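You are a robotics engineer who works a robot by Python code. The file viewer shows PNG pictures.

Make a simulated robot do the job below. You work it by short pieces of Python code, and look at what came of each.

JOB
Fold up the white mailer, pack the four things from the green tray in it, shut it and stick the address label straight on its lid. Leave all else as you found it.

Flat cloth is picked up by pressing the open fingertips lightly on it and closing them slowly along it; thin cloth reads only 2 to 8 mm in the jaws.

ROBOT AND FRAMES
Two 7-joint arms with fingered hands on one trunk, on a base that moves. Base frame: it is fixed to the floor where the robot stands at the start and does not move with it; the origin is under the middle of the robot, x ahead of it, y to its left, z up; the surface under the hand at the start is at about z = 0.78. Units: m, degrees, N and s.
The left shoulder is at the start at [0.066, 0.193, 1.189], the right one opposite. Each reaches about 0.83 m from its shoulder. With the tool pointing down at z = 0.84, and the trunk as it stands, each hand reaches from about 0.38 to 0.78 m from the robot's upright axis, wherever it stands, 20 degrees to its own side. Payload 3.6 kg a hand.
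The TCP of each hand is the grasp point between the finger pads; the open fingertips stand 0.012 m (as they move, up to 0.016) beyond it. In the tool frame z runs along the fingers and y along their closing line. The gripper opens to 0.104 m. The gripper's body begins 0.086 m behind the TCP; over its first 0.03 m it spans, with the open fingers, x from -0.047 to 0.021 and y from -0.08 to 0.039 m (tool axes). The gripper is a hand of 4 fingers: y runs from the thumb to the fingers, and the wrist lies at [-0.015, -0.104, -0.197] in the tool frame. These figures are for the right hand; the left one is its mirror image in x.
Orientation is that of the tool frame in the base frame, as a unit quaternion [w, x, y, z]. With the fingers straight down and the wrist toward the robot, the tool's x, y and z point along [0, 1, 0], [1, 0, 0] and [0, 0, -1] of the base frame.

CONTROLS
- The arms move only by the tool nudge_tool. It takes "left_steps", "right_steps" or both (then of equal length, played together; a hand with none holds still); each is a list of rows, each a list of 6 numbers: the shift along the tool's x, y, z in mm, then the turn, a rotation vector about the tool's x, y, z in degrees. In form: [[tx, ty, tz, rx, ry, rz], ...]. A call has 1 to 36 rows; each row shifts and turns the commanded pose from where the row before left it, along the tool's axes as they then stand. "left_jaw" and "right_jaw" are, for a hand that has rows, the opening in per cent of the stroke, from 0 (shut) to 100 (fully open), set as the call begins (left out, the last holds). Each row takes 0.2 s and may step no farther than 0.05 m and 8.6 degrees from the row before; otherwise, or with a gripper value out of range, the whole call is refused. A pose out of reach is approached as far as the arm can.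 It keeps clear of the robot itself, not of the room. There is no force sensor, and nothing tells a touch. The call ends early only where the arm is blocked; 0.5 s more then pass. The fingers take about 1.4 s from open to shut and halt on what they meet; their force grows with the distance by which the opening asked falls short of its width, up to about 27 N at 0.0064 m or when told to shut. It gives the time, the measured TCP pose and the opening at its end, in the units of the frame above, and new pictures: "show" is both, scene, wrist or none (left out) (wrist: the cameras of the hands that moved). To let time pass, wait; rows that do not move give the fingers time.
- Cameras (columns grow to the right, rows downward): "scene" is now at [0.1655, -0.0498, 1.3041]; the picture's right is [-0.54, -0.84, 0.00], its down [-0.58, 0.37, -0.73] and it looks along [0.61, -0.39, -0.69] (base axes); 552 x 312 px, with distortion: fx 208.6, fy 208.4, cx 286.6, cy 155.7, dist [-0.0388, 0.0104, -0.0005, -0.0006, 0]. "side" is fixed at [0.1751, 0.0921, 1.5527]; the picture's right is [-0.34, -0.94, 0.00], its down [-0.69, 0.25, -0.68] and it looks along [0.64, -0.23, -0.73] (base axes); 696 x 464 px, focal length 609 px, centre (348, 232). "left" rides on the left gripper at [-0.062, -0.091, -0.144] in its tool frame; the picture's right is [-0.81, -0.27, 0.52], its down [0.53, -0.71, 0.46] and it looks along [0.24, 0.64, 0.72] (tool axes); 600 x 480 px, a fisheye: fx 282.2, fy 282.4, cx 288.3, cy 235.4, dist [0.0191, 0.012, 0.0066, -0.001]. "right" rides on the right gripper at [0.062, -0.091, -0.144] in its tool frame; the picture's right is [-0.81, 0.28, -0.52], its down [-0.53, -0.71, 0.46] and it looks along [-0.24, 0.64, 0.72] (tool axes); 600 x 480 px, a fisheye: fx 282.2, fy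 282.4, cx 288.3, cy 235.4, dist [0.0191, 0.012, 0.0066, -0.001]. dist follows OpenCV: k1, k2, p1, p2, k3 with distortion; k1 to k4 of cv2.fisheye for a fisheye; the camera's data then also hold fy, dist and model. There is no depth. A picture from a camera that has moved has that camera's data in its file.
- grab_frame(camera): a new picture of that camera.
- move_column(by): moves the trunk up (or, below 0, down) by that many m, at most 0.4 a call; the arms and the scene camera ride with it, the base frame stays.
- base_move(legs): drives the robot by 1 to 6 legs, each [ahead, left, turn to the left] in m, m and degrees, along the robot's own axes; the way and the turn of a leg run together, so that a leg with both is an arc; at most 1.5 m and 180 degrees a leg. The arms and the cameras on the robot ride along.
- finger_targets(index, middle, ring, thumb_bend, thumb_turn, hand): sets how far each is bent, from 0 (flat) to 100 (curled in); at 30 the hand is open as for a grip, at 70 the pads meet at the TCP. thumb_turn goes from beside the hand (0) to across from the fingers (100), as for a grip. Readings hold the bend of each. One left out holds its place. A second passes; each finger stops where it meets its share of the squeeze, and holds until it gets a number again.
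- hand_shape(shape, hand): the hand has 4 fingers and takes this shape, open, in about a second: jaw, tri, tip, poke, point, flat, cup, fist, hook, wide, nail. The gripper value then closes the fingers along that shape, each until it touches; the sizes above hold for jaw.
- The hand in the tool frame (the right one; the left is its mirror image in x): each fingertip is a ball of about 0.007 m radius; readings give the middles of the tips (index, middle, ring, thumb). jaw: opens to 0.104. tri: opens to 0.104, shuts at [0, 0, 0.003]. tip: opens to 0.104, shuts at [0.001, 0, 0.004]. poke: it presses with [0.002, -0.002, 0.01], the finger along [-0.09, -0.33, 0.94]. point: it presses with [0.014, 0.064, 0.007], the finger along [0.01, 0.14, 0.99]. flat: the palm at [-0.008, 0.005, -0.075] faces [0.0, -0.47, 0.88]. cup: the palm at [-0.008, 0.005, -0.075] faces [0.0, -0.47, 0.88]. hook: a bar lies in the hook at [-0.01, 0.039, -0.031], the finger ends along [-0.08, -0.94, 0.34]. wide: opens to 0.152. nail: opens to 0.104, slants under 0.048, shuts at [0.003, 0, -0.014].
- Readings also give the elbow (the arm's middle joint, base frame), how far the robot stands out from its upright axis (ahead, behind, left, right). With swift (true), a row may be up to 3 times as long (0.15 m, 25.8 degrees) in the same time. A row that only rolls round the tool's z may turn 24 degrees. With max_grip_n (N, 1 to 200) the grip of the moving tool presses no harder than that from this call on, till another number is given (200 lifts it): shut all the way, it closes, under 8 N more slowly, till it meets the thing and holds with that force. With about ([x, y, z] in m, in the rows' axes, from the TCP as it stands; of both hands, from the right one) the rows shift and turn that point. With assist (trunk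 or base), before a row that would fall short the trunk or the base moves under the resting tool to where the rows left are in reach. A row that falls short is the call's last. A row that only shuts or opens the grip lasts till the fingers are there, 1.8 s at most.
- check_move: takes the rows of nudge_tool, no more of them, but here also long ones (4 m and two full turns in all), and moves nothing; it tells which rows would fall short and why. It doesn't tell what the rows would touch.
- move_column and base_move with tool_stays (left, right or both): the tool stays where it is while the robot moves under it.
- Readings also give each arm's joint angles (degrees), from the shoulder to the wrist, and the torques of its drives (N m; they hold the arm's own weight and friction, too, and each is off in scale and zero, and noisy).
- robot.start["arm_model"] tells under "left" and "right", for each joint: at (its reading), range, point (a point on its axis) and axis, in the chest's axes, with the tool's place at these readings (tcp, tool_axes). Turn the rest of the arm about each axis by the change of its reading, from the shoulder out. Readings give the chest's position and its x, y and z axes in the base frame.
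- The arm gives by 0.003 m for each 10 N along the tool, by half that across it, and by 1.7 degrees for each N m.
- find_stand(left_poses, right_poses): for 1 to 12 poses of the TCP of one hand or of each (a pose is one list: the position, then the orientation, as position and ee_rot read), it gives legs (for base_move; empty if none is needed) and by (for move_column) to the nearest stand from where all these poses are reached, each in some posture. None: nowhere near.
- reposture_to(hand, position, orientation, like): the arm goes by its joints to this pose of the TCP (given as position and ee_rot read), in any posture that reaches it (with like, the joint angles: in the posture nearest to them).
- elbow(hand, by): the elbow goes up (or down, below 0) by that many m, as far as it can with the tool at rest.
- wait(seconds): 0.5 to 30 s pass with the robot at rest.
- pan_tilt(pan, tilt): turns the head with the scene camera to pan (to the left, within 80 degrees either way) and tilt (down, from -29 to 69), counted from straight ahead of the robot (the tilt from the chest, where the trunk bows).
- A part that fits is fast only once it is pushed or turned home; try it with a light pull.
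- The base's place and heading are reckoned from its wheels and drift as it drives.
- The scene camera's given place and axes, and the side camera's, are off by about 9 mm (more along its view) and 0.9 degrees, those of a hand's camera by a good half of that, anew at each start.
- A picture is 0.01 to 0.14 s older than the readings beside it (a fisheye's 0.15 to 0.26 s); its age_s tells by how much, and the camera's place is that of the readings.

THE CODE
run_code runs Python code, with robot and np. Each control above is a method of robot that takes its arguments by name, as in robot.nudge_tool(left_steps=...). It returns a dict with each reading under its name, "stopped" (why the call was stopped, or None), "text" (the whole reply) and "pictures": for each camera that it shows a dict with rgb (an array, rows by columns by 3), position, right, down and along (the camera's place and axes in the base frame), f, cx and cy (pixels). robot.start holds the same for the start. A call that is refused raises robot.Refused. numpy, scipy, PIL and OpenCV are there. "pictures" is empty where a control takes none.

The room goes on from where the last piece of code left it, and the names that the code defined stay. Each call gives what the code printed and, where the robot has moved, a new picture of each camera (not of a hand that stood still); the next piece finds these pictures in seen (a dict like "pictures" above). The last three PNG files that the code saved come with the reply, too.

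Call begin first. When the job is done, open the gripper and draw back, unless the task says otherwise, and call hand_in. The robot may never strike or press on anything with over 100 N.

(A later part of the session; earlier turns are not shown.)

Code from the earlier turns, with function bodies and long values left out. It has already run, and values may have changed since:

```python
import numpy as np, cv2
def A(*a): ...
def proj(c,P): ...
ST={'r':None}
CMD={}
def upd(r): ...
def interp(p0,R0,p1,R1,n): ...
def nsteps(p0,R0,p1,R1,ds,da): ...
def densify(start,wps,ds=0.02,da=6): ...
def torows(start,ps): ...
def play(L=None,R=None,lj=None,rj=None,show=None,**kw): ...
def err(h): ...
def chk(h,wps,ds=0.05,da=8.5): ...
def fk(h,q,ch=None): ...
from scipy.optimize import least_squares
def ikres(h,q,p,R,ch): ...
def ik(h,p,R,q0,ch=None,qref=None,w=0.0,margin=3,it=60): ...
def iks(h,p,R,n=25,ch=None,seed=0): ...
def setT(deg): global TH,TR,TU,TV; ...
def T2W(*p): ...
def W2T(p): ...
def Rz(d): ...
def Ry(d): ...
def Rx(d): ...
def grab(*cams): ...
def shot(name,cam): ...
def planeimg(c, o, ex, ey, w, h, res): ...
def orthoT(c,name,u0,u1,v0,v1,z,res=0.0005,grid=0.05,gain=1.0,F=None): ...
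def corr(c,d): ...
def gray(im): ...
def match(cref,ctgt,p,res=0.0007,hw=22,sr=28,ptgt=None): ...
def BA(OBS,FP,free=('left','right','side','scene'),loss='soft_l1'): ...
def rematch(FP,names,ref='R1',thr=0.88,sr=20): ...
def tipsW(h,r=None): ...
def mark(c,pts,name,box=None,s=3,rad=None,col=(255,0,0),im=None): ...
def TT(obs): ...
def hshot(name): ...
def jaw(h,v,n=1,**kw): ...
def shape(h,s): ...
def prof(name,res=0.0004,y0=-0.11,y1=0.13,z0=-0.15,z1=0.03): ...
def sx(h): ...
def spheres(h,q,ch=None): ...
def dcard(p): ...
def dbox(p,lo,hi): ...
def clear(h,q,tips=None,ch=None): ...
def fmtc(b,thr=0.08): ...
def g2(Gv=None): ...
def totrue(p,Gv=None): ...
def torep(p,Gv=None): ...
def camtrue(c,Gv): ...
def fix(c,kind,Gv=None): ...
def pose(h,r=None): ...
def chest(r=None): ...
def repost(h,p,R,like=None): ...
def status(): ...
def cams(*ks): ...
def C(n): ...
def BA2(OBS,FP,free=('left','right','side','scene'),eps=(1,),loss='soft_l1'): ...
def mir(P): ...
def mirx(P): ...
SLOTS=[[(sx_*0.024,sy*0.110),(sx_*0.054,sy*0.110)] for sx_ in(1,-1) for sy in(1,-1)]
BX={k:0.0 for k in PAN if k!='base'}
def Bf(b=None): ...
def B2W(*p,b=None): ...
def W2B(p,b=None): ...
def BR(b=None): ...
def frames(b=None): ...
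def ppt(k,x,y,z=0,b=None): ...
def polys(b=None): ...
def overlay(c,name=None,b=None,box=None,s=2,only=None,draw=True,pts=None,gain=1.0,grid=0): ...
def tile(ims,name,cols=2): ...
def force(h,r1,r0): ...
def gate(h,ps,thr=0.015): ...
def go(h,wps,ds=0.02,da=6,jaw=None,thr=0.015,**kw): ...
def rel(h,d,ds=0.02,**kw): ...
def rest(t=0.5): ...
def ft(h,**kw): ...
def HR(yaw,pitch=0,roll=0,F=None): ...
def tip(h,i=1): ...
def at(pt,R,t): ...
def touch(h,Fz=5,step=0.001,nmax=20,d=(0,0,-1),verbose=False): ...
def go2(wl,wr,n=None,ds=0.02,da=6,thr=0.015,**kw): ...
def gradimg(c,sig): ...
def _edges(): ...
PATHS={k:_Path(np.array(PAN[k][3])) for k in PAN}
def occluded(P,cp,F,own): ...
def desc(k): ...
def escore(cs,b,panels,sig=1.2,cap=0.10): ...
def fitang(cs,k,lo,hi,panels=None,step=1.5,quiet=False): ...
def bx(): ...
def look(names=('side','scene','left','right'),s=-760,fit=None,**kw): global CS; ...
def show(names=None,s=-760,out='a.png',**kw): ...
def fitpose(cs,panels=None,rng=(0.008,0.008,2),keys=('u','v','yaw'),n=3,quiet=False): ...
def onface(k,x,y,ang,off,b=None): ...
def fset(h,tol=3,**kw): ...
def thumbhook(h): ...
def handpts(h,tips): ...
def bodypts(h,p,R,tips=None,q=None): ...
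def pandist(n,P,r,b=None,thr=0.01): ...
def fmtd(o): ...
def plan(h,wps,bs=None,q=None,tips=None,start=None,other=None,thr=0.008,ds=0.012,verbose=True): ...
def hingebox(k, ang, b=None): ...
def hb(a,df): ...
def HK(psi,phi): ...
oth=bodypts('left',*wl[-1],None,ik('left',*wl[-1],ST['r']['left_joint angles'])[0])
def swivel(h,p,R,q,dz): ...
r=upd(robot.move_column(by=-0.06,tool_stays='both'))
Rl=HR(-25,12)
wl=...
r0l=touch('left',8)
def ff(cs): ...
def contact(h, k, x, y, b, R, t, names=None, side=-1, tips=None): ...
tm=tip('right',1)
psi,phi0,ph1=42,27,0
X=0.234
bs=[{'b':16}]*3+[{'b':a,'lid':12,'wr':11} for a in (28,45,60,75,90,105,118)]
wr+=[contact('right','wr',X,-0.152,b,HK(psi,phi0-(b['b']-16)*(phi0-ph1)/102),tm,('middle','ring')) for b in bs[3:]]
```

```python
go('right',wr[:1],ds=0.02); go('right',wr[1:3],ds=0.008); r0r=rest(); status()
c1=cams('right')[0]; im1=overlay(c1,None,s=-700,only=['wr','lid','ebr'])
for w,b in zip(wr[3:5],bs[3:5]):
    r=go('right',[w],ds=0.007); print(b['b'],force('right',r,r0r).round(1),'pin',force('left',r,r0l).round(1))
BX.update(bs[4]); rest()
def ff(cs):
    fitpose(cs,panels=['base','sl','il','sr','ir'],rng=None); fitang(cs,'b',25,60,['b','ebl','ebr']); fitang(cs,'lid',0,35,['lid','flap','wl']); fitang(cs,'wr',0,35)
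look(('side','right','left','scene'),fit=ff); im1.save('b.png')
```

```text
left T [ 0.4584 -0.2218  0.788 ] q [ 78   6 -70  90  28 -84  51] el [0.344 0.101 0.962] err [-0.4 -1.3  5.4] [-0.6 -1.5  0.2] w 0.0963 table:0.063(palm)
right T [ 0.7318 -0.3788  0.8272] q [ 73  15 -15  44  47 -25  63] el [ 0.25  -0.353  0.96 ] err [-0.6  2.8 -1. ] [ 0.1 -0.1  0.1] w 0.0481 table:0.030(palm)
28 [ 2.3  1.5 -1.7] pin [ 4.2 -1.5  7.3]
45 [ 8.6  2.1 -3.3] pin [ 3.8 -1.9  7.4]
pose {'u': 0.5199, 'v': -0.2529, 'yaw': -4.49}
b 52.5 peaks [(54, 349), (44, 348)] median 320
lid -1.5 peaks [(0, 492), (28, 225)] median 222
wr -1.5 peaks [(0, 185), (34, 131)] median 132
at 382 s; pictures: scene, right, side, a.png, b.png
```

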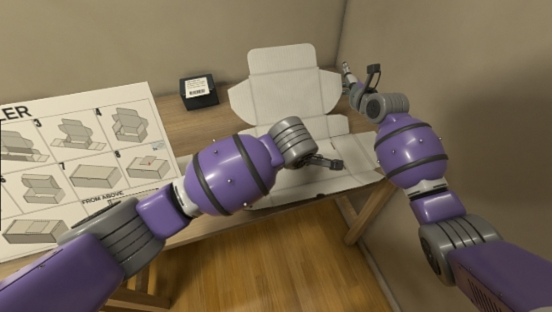

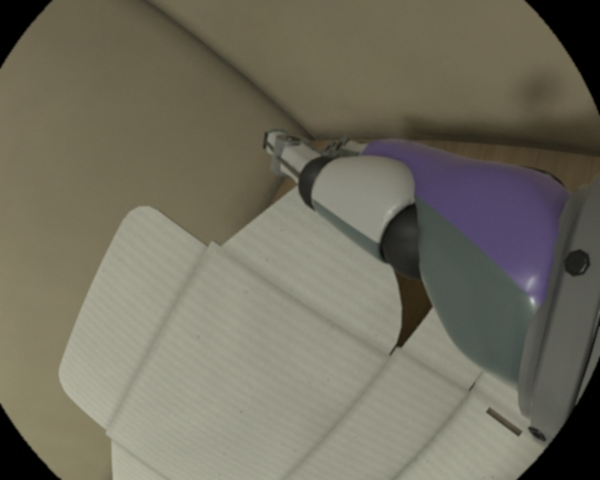

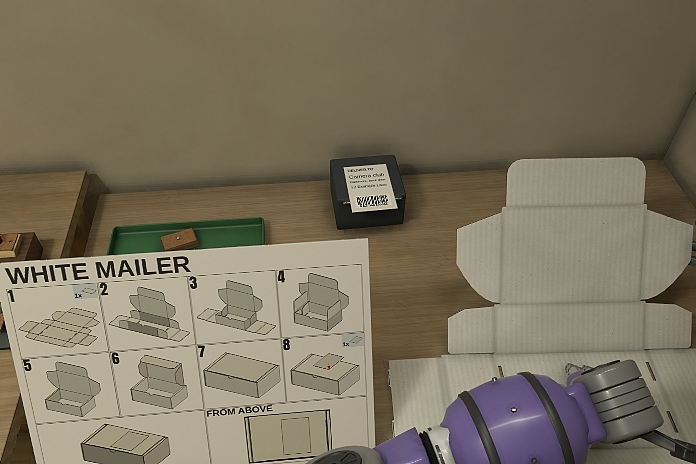

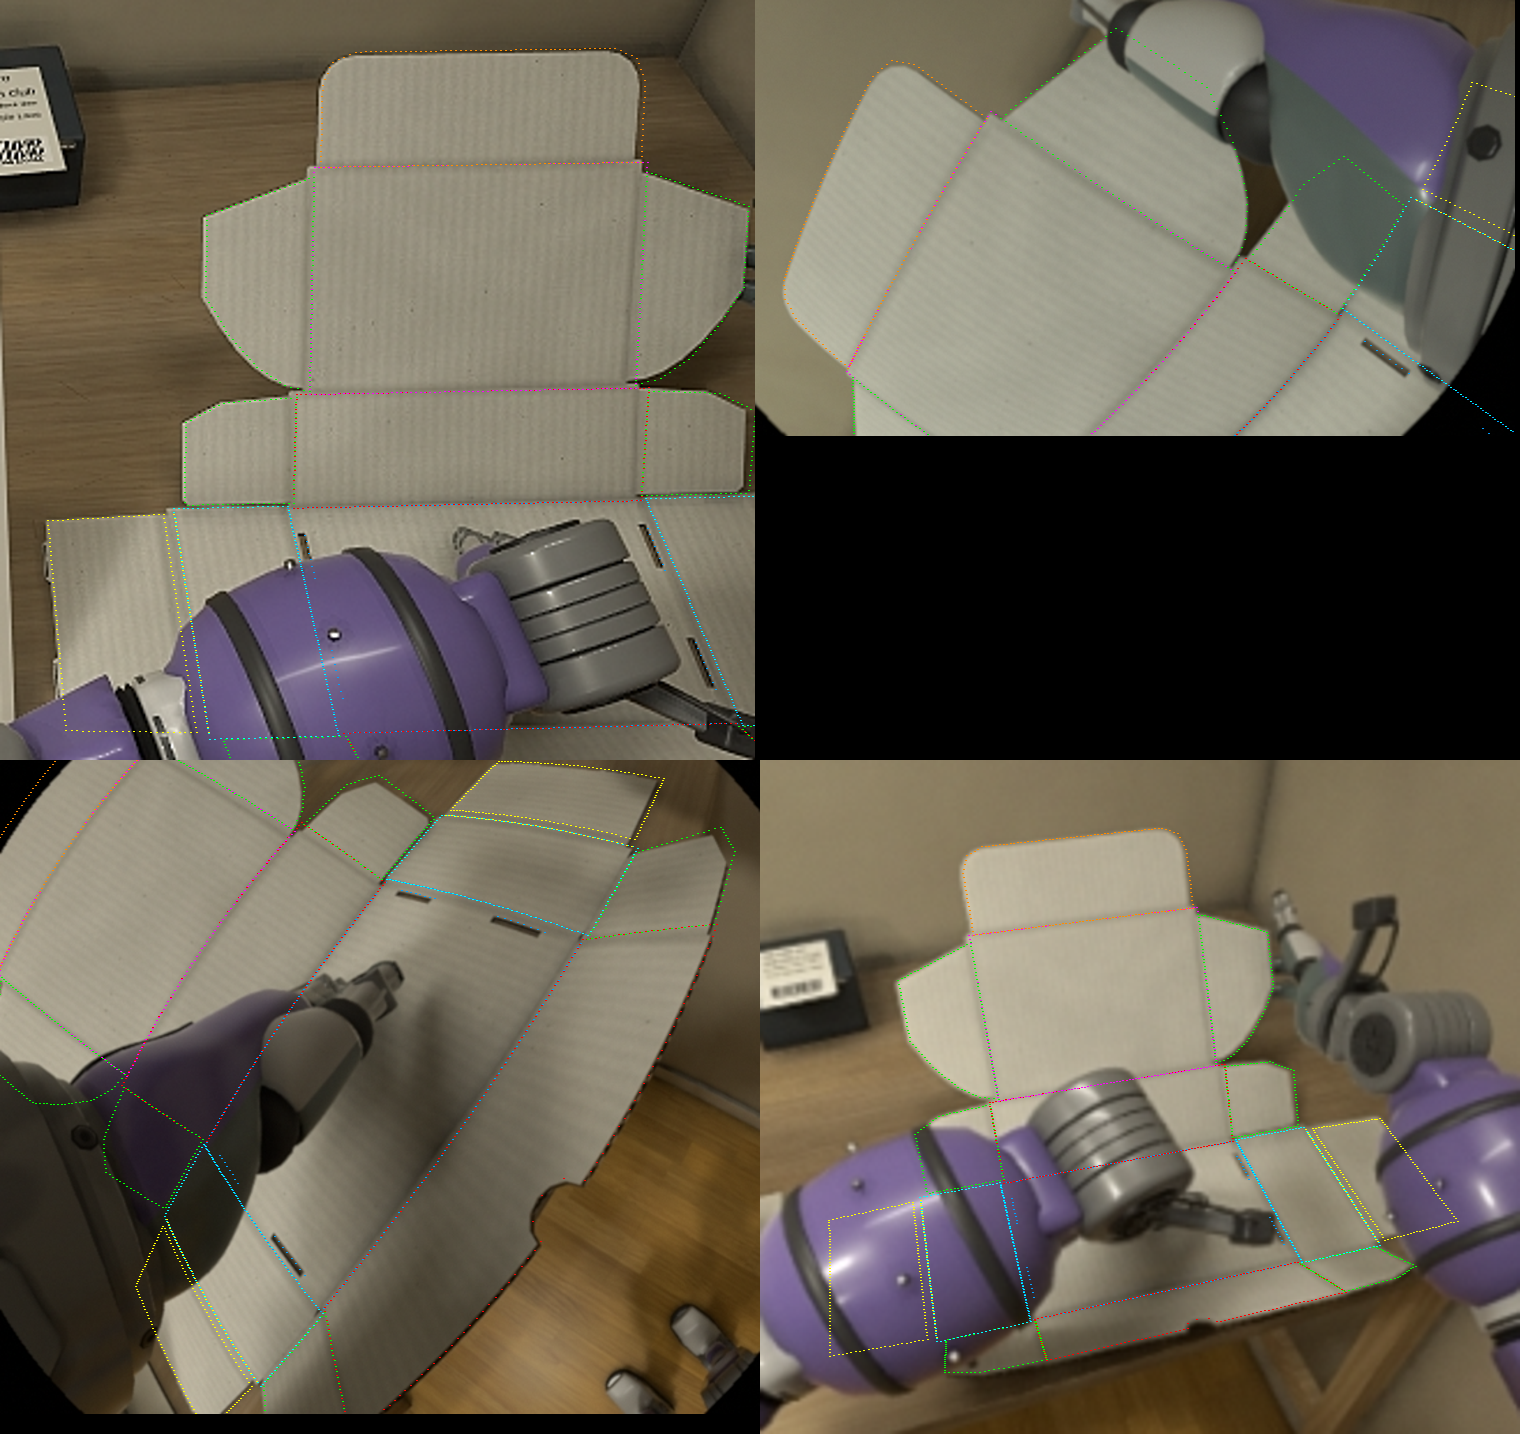

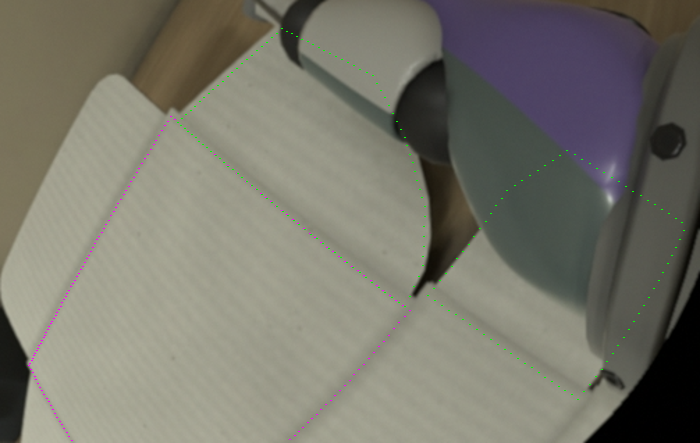

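```python
BX.update(v=-0.2505,b=51,lid=2,wr=2)
def backpath(angs): 
    bs=[{'b':a} for a in angs]
    return [contact('right','wr',X,-0.152,b,HK(psi,phi0-(b['b']-16)*(phi0-ph1)/102),tm,('middle','ring')) for b in bs],bs
wr,bs=backpath([58,66,74,82,90,98])
go('right',wr,ds=0.008); BX['b']=98; rest()
def ff(cs):
    fitpose(cs,panels=['base','sl','il','sr','ir'],rng=None); fitpose(cs,panels=desc('b'),keys=('b','lid'),rng=(8,8),n=5)
look(('side','right','left','scene'),fit=ff); status()
for a in (105,110,115,120): plan('left',[CMD['left']],bs=[{'b':a}],other=False,thr=0.02)
```

```text
pose {'u': 0.5191, 'v': -0.2468, 'yaw': -4.49}
pose {'b': 95.84, 'lid': 2.0}
left T [ 0.4583 -0.222   0.7883] q [ 78   6 -70  90  28 -85  51] el [0.344 0.101 0.965] err [-0.6 -1.5  5.7] [-0.6 -1.5  0.2] w 0.0963 table:0.065(palm)
right T [ 0.5634 -0.3696  0.9551] q [ 34  25   1 108  33 -27  84] el [ 0.064 -0.382  0.879] err [ 0.4  2.2 -0.4] [ 0.1 -0.1 -0.1] w 0.0481 
0 q [ 78   6 -69  88  29 -84  50]    | middle_tip/table:-8 middle_tip/base:-6 ring_tip/base:-5 middle/base:-3 index_tip/base:-3 ring_tip/table:-2 middle/table:0
0 q [ 78   6 -69  88  29 -84  50]    | middle_tip/table:-8 middle_tip/base:-6 ring_tip/base:-5 middle/base:-3 index_tip/base:-3 ring_tip/table:-2 middle/table:0
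0 q [ 78   6 -69  88  29 -84  50]    | middle_tip/table:-8 middle_tip/base:-6 ring_tip/base:-5 middle/base:-3 index_tip/base:-3 ring_tip/table:-2 middle/table:0
0 q [ 78   6 -69  88  29 -84  50]    | middle_tip/table:-8 middle_tip/base:-6 ring_tip/base:-5 fore/flap:-4 middle/base:-3 index_tip/base:-3 ring_tip/table:-2
at 386 s; pictures: scene, right, side, a.png
```

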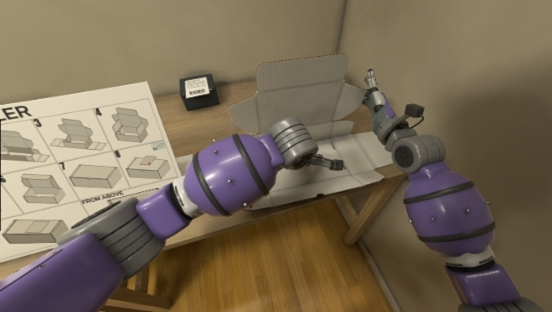

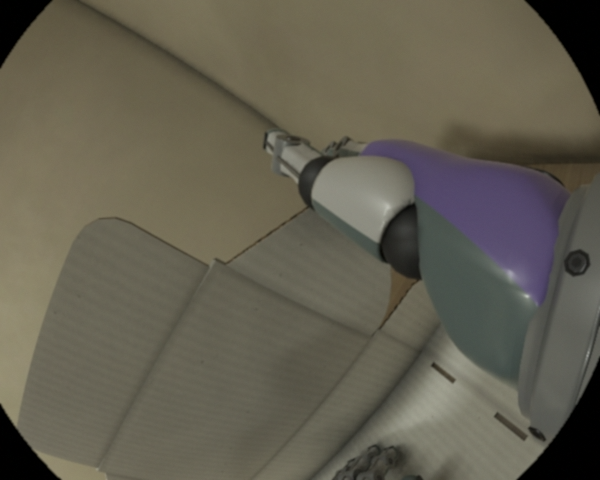

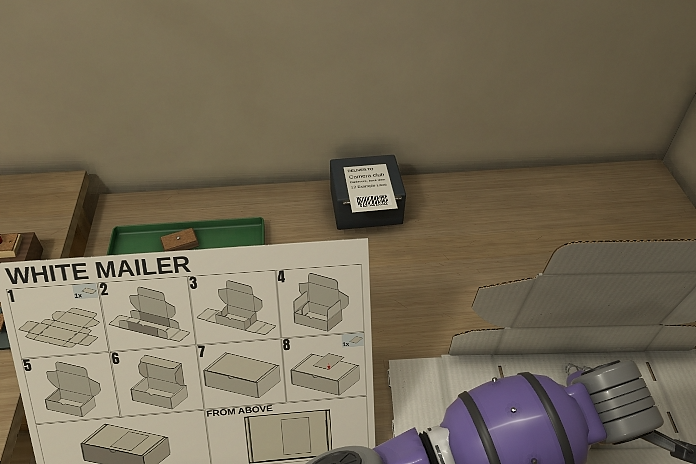

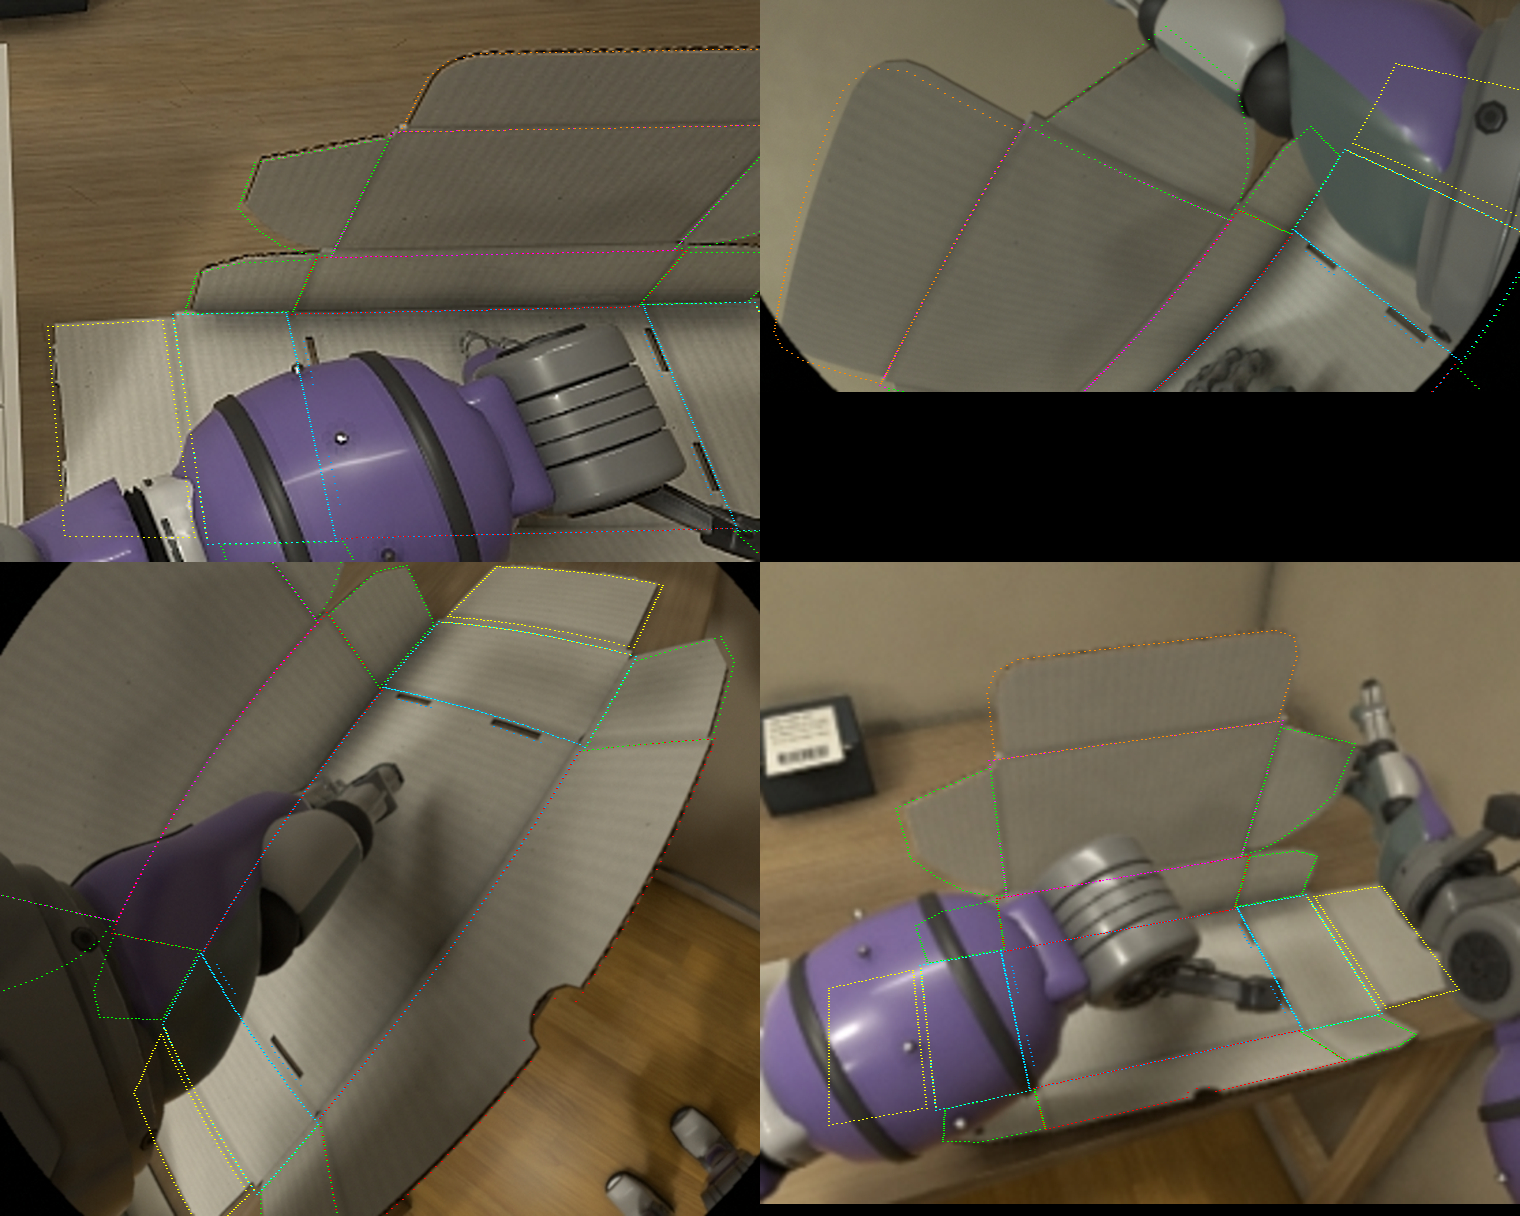

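```python
BX['v']=-0.2495
p,R=CMD['left']; pt=p+R@tip('left'); Rl2=HR(-25,2)
w=at(pt,Rl2,tip('left')); 
def fmtd(o,skip=('/table',)): return ' '.join('%s:%d'%(k,round(v*1000)) for k,v in sorted(o.items(),key=lambda a:a[1])[:9])
go('left',[w],da=2); print(force('left',ST['r'],r0l)); 
n,P_,r_=bodypts('left',*pose('left'),None,ST['r']['left_joint angles'])
for a in (116,122): print(a,{k:round(v,3) for k,v in pandist(n,P_,r_,{**BX,'b':a},0.03).items() if 'base' not in k and 'table' not in k})
wr,bs=backpath([104,110,118])
go('right',wr,ds=0.006); BX['b']=116; rest(1.0)
CS=dict(zip(('side','scene','left'),cams('side','scene','left'))); ff(list(CS.values()))
wr,bs=backpath([110,100,90,82,75]); go('right',wr,ds=0.008); rest(1.0); BX['b']=90
look(('side','right','left','scene'),fit=ff)
```

```text
[ 3.2001 -0.4778  6.9931]
116 {'middle/b': np.float64(0.024), 'middle_tip/b': np.float64(0.023), 'ring/b': np.float64(0.022), 'ring_tip/b': np.float64(0.021)}
122 {'middle/b': np.float64(0.02), 'middle_tip/b': np.float64(0.021), 'ring/b': np.float64(0.018), 'ring_tip/b': np.float64(0.018), 'middle/lid': np.float64(0.023), 'ring/lid': np.float64(0.023)}
pose {'u': 0.5228, 'v': -0.2548, 'yaw': -4.49}
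pose {'b': 120.56, 'lid': 2.0}
pose {'u': 0.5198, 'v': -0.2548, 'yaw': -4.49}
pose {'b': 81.44, 'lid': -3.04}
at 396 s; pictures: scene, right, left, side, a.png
```

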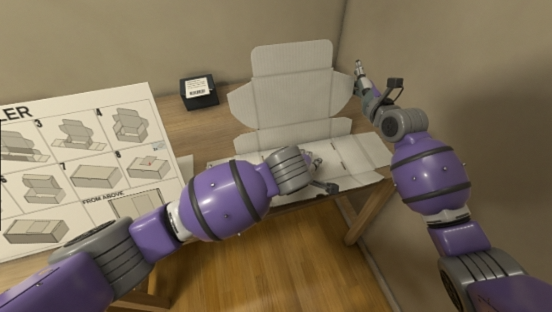

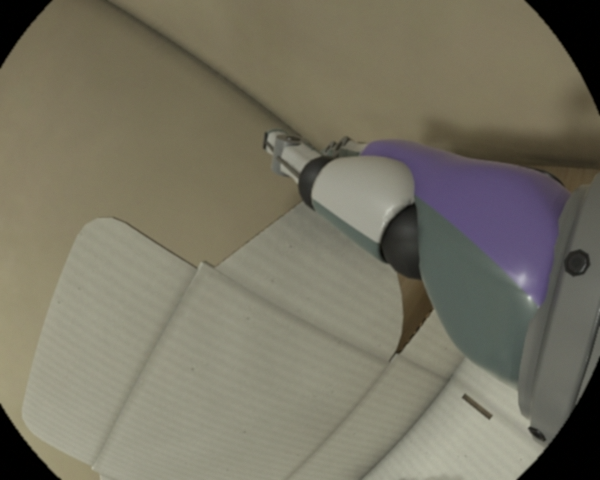

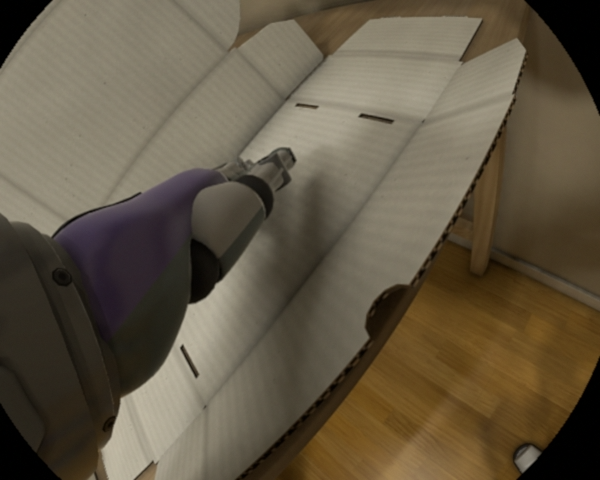

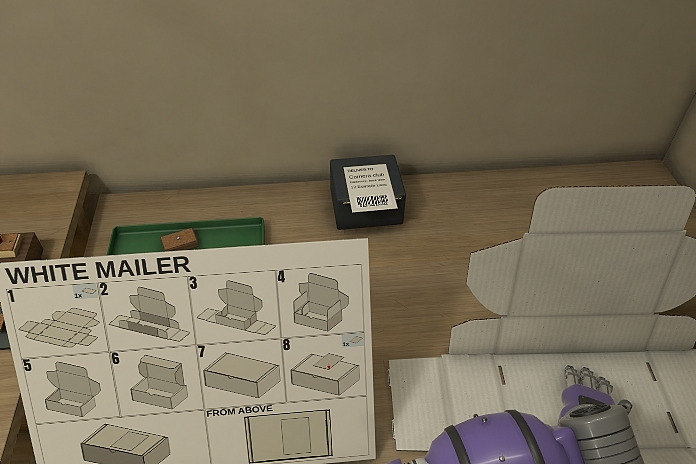

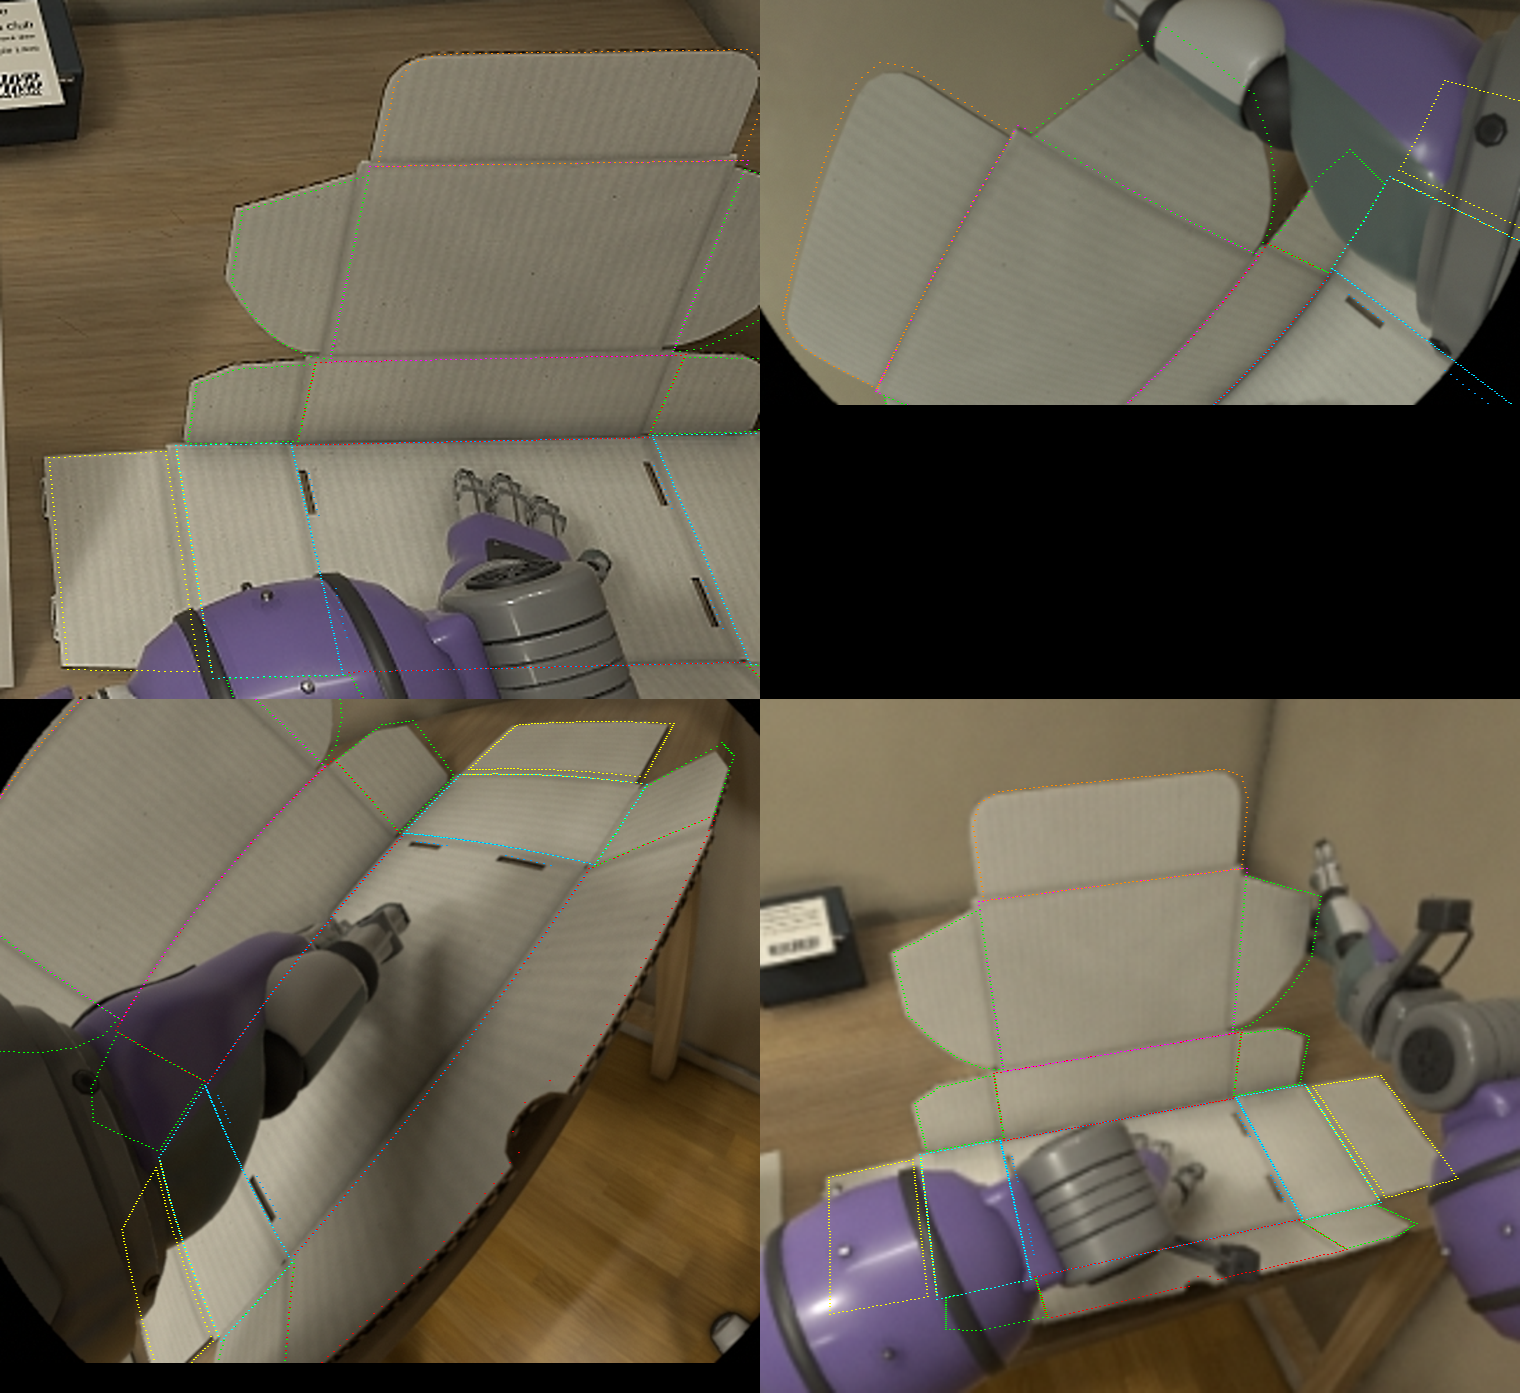

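```python
lib14=r'''
def slotobs(c,b=None,sr=0.009):
    out=[]; F=frames(b); R,t=F['base']
    for a,e in SLOTS:
        m=(A(a)+A(e))/2; p=R@A(m[0],m[1],-0.0005)+t; uv=proj(c,p)[0]; H,W=c['rgb'].shape[:2]
        if not(15<uv[0]<W-15 and 15<uv[1]<H-15) or occluded(p[None],c['position'],F,'base')[0]: continue
        res=0.0005; k=int(sr/res); im=gray(planeimg(c,p,-R[:,1],-R[:,0],21+2*k,81+2*k,res))
        T=np.ones((81,21),np.float32); T[10:71,7:14]=0; T=cv2.GaussianBlur(T,(0,0),1.8)
        mm=cv2.matchTemplate(im,T,cv2.TM_CCOEFF_NORMED); _,s,_,(x,y)=cv2.minMaxLoc(mm)
        if s>0.72 and 0<x<2*k and 0<y<2*k: out.append((m,p-R[:,1]*(x-k)*res-R[:,0]*(y-k)*res,s,np.linalg.norm(p-c['position'])/c['f']))
    return out
def fitslots(cs,sr=0.009,quiet=False):
    ob=[o for c in cs for o in slotobs(c,sr=sr)]
    if len({tuple(o[0]) for o in ob})<2: print('slots: too few',len(ob)); return False
    def f(x):
        b={**BX,'u':x[0],'v':x[1],'yaw':x[2]}
        return np.r_[np.concatenate([(B2W(o[0][0],o[0][1],0,b=b)-o[1])[:2]/np.hypot(0.001,o[3]*0.6) for o in ob]),(x[2]-BX['yaw'])/5]
    s=least_squares(f,[BX['u'],BX['v'],BX['yaw']],loss='soft_l1',x_scale=[0.001,0.001,0.3])
    BX['u'],BX['v'],BX['yaw']=[float(v) for v in s.x]
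    if not quiet: print('slots',len(ob),'u %.4f v %.4f yaw %.2f'%tuple(s.x),'rms %.1f'%np.sqrt(np.mean(s.fun**2)))
    return True
def snap(names=('side','scene','left','right')):
    global CS
    CS=dict(zip(names,cams(*names))); return list(CS.values())
'''
open('lib14.py','w').write(lib14); exec(lib14)
fitslots(list(CS.values()))
BX.update(b=79,lid=0,wr=0)
wr,bs=backpath([68]); go('right',wr,ds=0.008); rest(0.5)
cs=snap(); fitslots(cs); fitang(cs,'b',70,90)
rest(15); cs=snap(); fitang(cs,'b',70,90); show(('side','right'))
# new pin
for X_,pit in ((-0.015,-3),(-0.03,0)):
    w=at(B2W(X_,-0.01,0.006),HR(-25,pit),tip('left'))
    plan('left',[w]*3,bs=[{'b':120},{'b':132},{'b':140}],start=w,other=False,thr=0.02)
```

```text
slots 9 u 0.5223 v -0.2520 yaw -4.55 rms 1.1
slots 9 u 0.5223 v -0.2520 yaw -4.58 rms 1.0
b 80.5 peaks [(80, 892)] median 639
b 80.5 peaks [(80, 892)] median 638
0 q [ 69  12 -77 105   7 -81  62]    | middle_tip/base:-1 ring_tip/base:2 middle_tip/table:2 index_tip/base:4 thumb/f:4 ring_tip/table:5 middle/base:6 ring/base:9 index/base:12
1 q [ 69  12 -77 105   7 -81  62]    | middle_tip/base:-1 ring_tip/base:2 middle_tip/table:2 index_tip/base:4 thumb/f:4 ring_tip/table:5 middle/base:6 ring/base:9 index/base:12
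2 q [ 69  12 -77 105   7 -81  62]    | middle_tip/base:-1 ring_tip/base:2 middle_tip/table:2 index_tip/base:4 thumb/f:4 ring_tip/table:5 middle/base:6 ring/base:9 index/base:12
0 q [ 69  11 -77 107  10 -85  62]    | middle_tip/base:-1 middle_tip/table:2 ring_tip/base:2 thumb/f:3 index_tip/base:4 middle/base:6 thumb_tip/f:6 ring/base:10 index/base:13
1 q [ 69  11 -77 107  10 -85  62]    | middle_tip/base:-1 middle_tip/table:2 ring_tip/base:2 thumb/f:3 index_tip/base:4 middle/base:6 thumb_tip/f:6 ring/base:10 index/base:13
2 q [ 69  11 -77 107  10 -85  62]    | middle_tip/base:-1 middle_tip/table:2 ring_tip/base:2 thumb/f:3 index_tip/base:4 middle/base:6 thumb_tip/f:6 ring/base:10 index/base:13
at 413 s; pictures: scene, right, side, a.png
```

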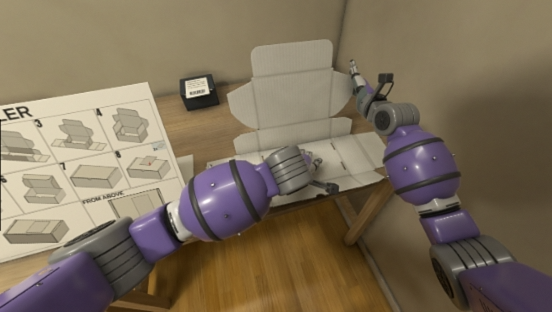

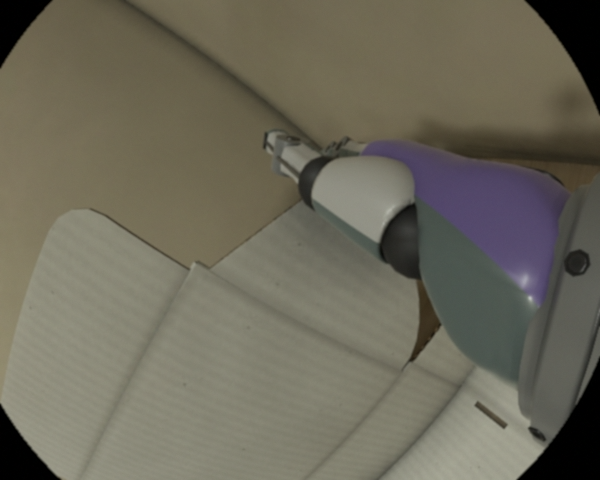

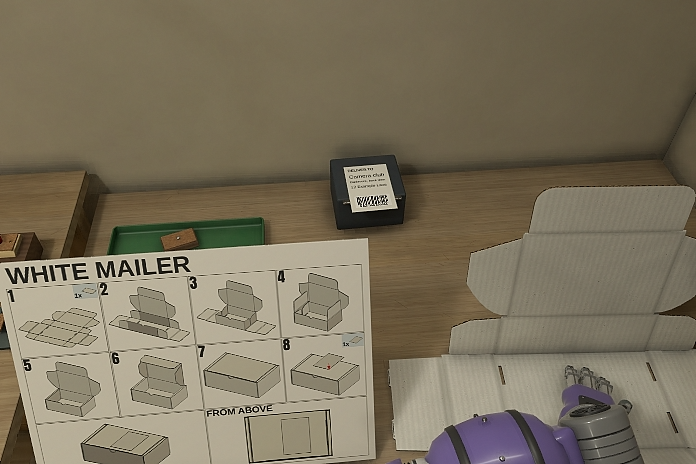

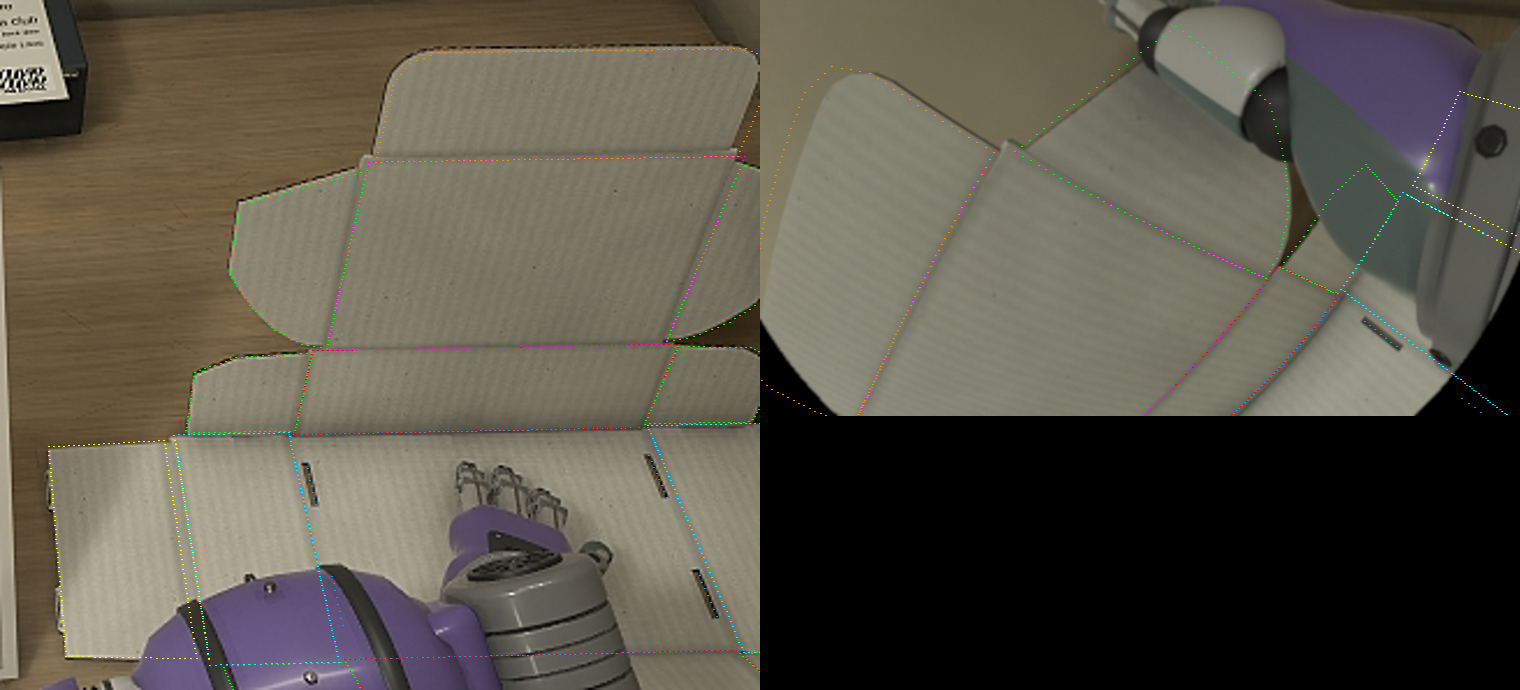

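```python
def plan_skip(h,wps,bs,skip=('table','base'),**kw):
    global fmtd
    old=fmtd
    fmtd=lambda o:' '.join('%s:%d'%(k,round(v*1000)) for k,v in sorted(o.items(),key=lambda a:a[1]) if k.split('/')[1] not in skip)[:150]
    try: return plan(h,wps,bs,**kw)
    finally: fmtd=old
rel('left',(0,0,0.025),ds=0.008)
Rl=HR(-25,0)
go('left',[at(B2W(-0.005,-0.01,0.025),Rl,tip('left')),at(B2W(-0.005,-0.01,0.011),Rl,tip('left'))],ds=0.01); r0l=touch('left',8)
plan_skip('left',[CMD['left']]*2,[{'b':132},{'b':138}],other=False,thr=0.03)
BX.update(lid=2,wr=2)
wr,bs=backpath([80,95,110,122,132]); plan('right',wr,bs)
go('right',wr,ds=0.008); rest(1.0); BX['b']=131
cs=snap(); fitslots(cs); fitang(cs,'b',120,140); show(out='b.png')
wr,bs=backpath([120,105,90,78]); go('right',wr,ds=0.01); rest(1.0); BX.update(b=88,lid=0,wr=0)
cs=snap(); fitslots(cs); fitang(cs,'b',75,100)
```

```text
left touch n 14 lag 4.3 F [ 1.9 -0.7  8.2] tipz [ 8.2  4.1  7.6 29.2]
0 q [ 70  11 -76 101  11 -81  60]    | thumb/f:6 thumb_tip/f:14 palm/f:22
1 q [ 70  11 -76 101  11 -81  60]    | fore/flap:6 thumb/f:6 thumb_tip/f:14 palm/f:22 wrist/flap:23
0 q [ 45  24  -3  98  33 -32  84]    | ring_tip/wr:0 ring/wr:3
1 q [ 36  25   0 106  34 -28  84]    | ring_tip/wr:0 ring/wr:2
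2 q [ 27  26   3 111  35 -21  83]    | ring_tip/wr:0 ring/wr:2
3 q [ 20  28   3 113  37 -12  82]    | ring_tip/wr:0 ring/wr:2
4 q [ 15  30   2 113  38  -3  81]    | ring_tip/wr:0 ring/wr:2
slots 8 u 0.5209 v -0.2516 yaw -4.29 rms 1.1
b 128.0 peaks [(128, 1021), (122, 921), (140, 699)] median 841
slots 10 u 0.5210 v -0.2517 yaw -4.46 rms 1.2
b 93.5 peaks [(93, 844), (75, 373)] median 423
at 436 s; pictures: scene, right, left, side, b.png
```

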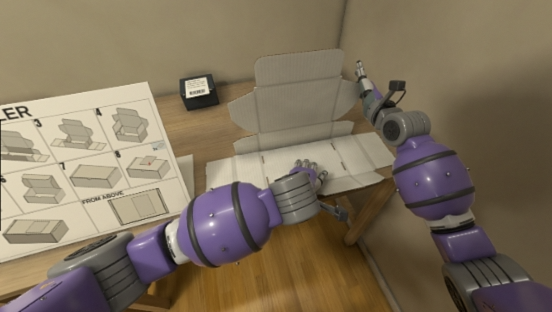

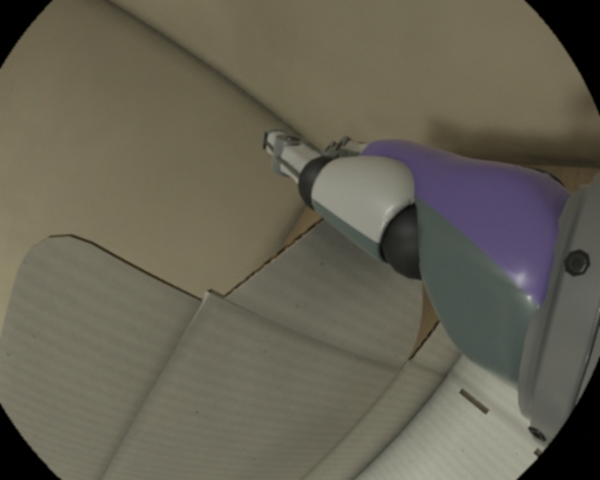

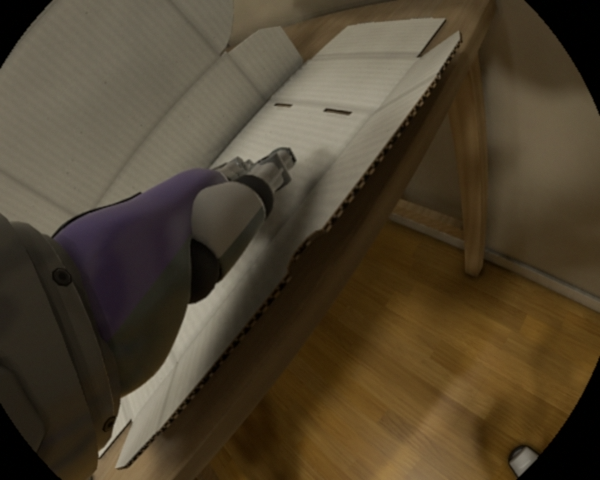

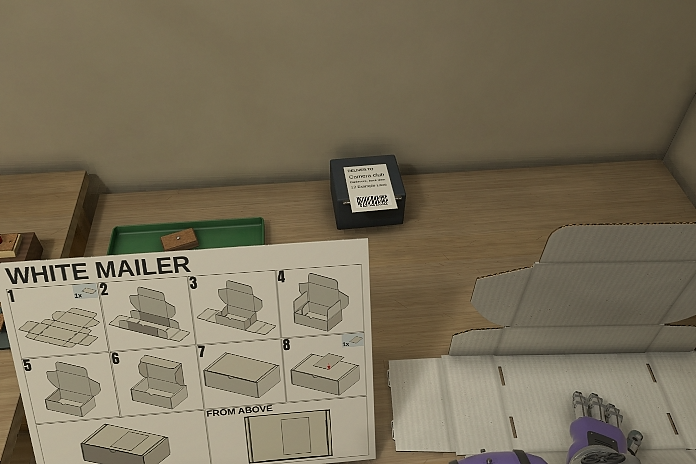

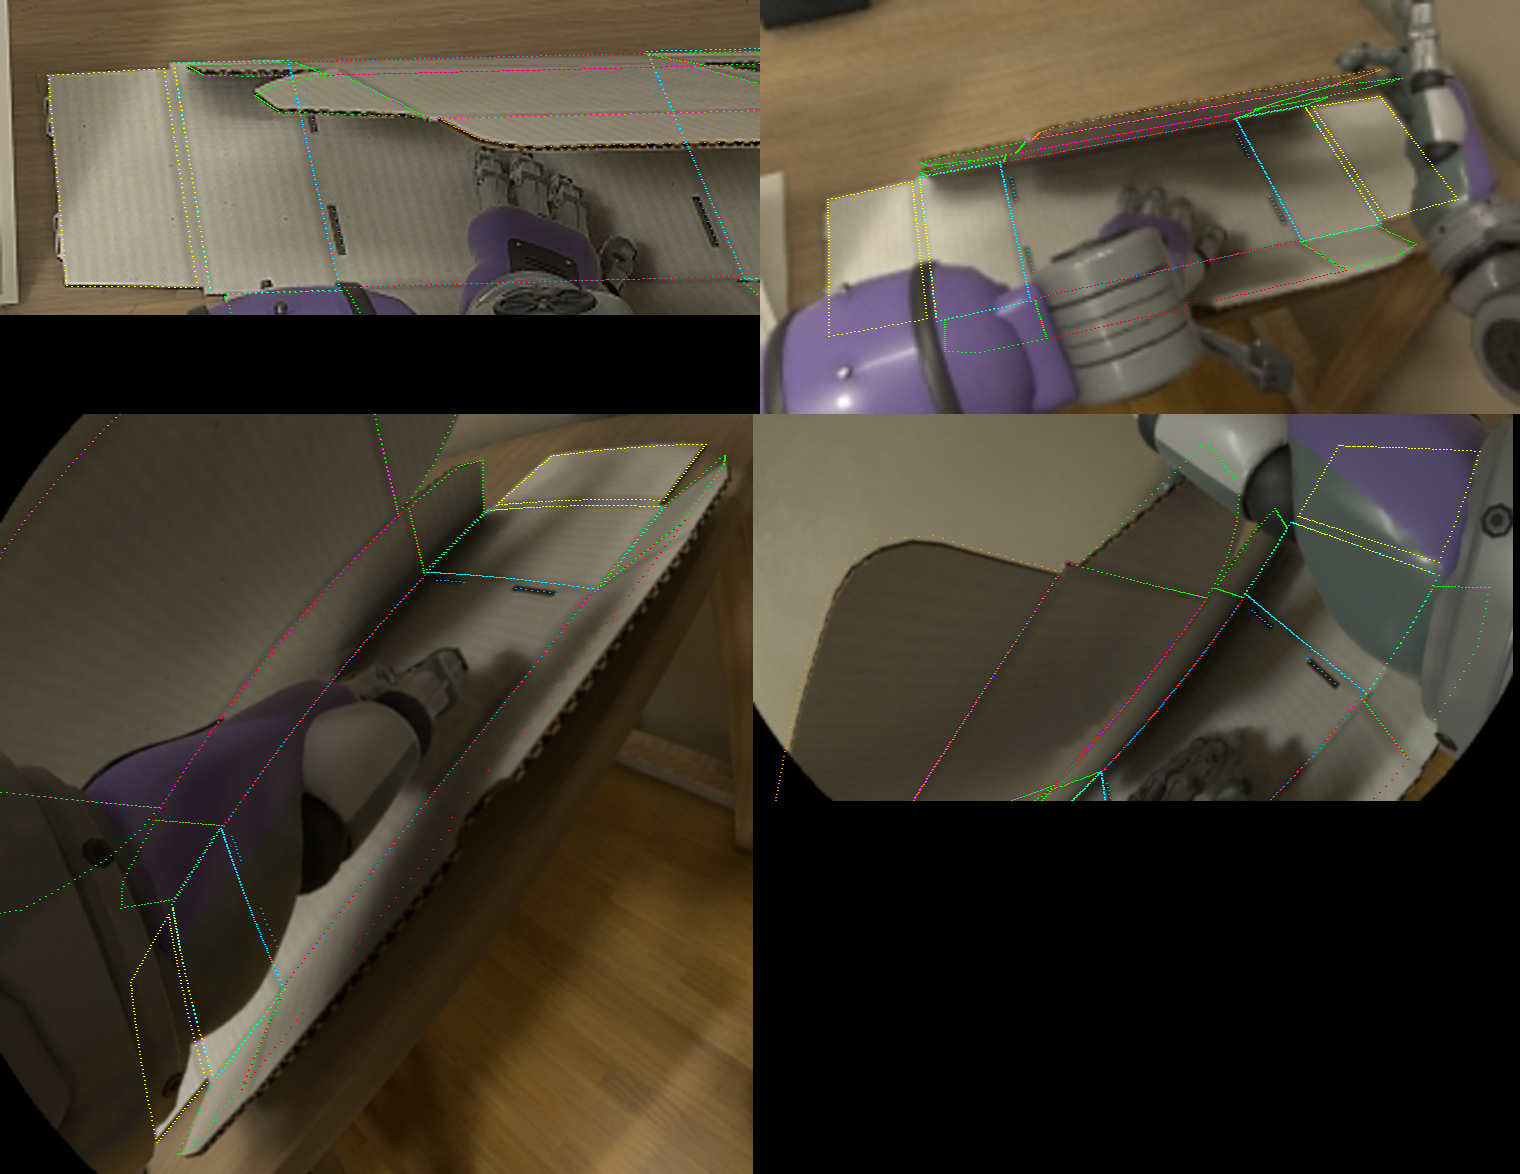

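```python
p,R=CMD['right']
go('right',[(p+BR()@A(0,-0.04,0),None),(p+BR()@A(-0.10,-0.04,0.01),None)],ds=0.012); status()
rel('left',(0,0,0.03),ds=0.008); shape('right','flat')
BX['f']=34.5
Rp=HR(35,33); tr=tip('right'); tl=tip('left')
wpin=[(CMD['right'][0]+BR()@A(-0.05,0.02,0.0),HK(42,20)),at(B2W(0.0,-0.15,0.14),HR(20,10),tr),at(B2W(0.012,-0.012,0.10),Rp,tr),at(B2W(0.012,-0.012,0.012),Rp,tr)]
angs=[34.5,50,65,80,95,110,125]
def PR(a): return HR(-45,-35+(a-35)*0.22)
wpush=[at(B2W(-0.03,0.03,0.10),HR(-30,-10),tl),at(B2W(-0.18,0.07,0.09),PR(35),tl),at(B2W(-0.16,0.04,0.022),PR(35),tl)]+[contact('left','f',-0.136,0.02,{'f':a},PR(a),tl,('index','middle','ring')) for a in angs]
plan('right',wpin,other=False)
qpin=ik('right',*wpin[-1],[55,35,-25,95,50,-90,-10])[0]
plan('left',wpush,bs=[None]*3+[{'f':a} for a in angs],other=bodypts('right',*wpin[-1],None,qpin))
plan_skip('right',[wpin[-1]]*3,[{'f':a} for a in (90,110,128)],start=wpin[-1],q=qpin,other=False,thr=0.02)
```

```text
left T [ 0.4187 -0.2199  0.7661] q [ 70  11 -76 103  10 -81  61] el [0.314 0.133 0.93 ] err [-0.2 -1.5  6.6] [-0.6 -1.6  0.2] w 0.0963 table:0.046(palm)
right T [ 0.5145 -0.4072  0.9609] q [ 26  34   8 115  41 -32  87] el [ 0.022 -0.419  0.9  ] err [0.  1.5 0.8] [ 0.  -0.1 -0. ] w 0.0481 
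0 q [ 18  34  14 129  38 -48  95]    | 
1 q [ 61  68 -24 115  73 -80   9]  wallR:0.008(upper)  | 
2 q [  88   36  -47   98   66 -111    7]  wallR:0.021(upper)  | 
3 q [  80   36  -51   95   59 -100    4]    | middle_tip/base:5
0 q [ 72  23 -75 126   9 -86  60]   other:-13 | 
1 q [ 48  47 -91 135 -50 -52  77]   other:5 | 
2 q [ 47  38 -89 118 -56 -46  86]    | 
3 q [ 50  34 -88 114 -51 -44  85]    | ring_tip/f:0 ring/f:2 middle_tip/f:5 middle/f:5
4 q [ 54  35 -89 119 -40 -48  77]    | ring_tip/f:0 ring/f:2 middle_tip/f:6 middle/f:7
5 q [ 58  36 -89 123 -30 -52  72]    | ring_tip/f:0 ring/f:3 middle_tip/f:8
6 q [ 63  36 -89 126 -20 -55  68]    | ring_tip/f:0 ring/f:4
7 q [ 68  36 -88 127 -11 -57  65]   other:34 | ring_tip/f:0 ring/f:6
8 q [ 72  35 -88 126  -2 -59  62]   other:19 | ring_tip/f:0 ring/f:7
9 q [ 76  34 -87 124   5 -59  60]   other:4 | ring_tip/f:0 middle_tip/f:7 ring/f:7
0 q [  70   28  -35   95   47 -110   -4]    | 
1 q [  70   28  -35   95   47 -110   -4]    | thumb/f:4 thumb_tip/f:9
2 q [  70   28  -35   95   47 -110   -4]    | thumb_tip/f:-3 thumb/f:7 index/f:18
at 441 s; pictures: scene, right, left, side
```

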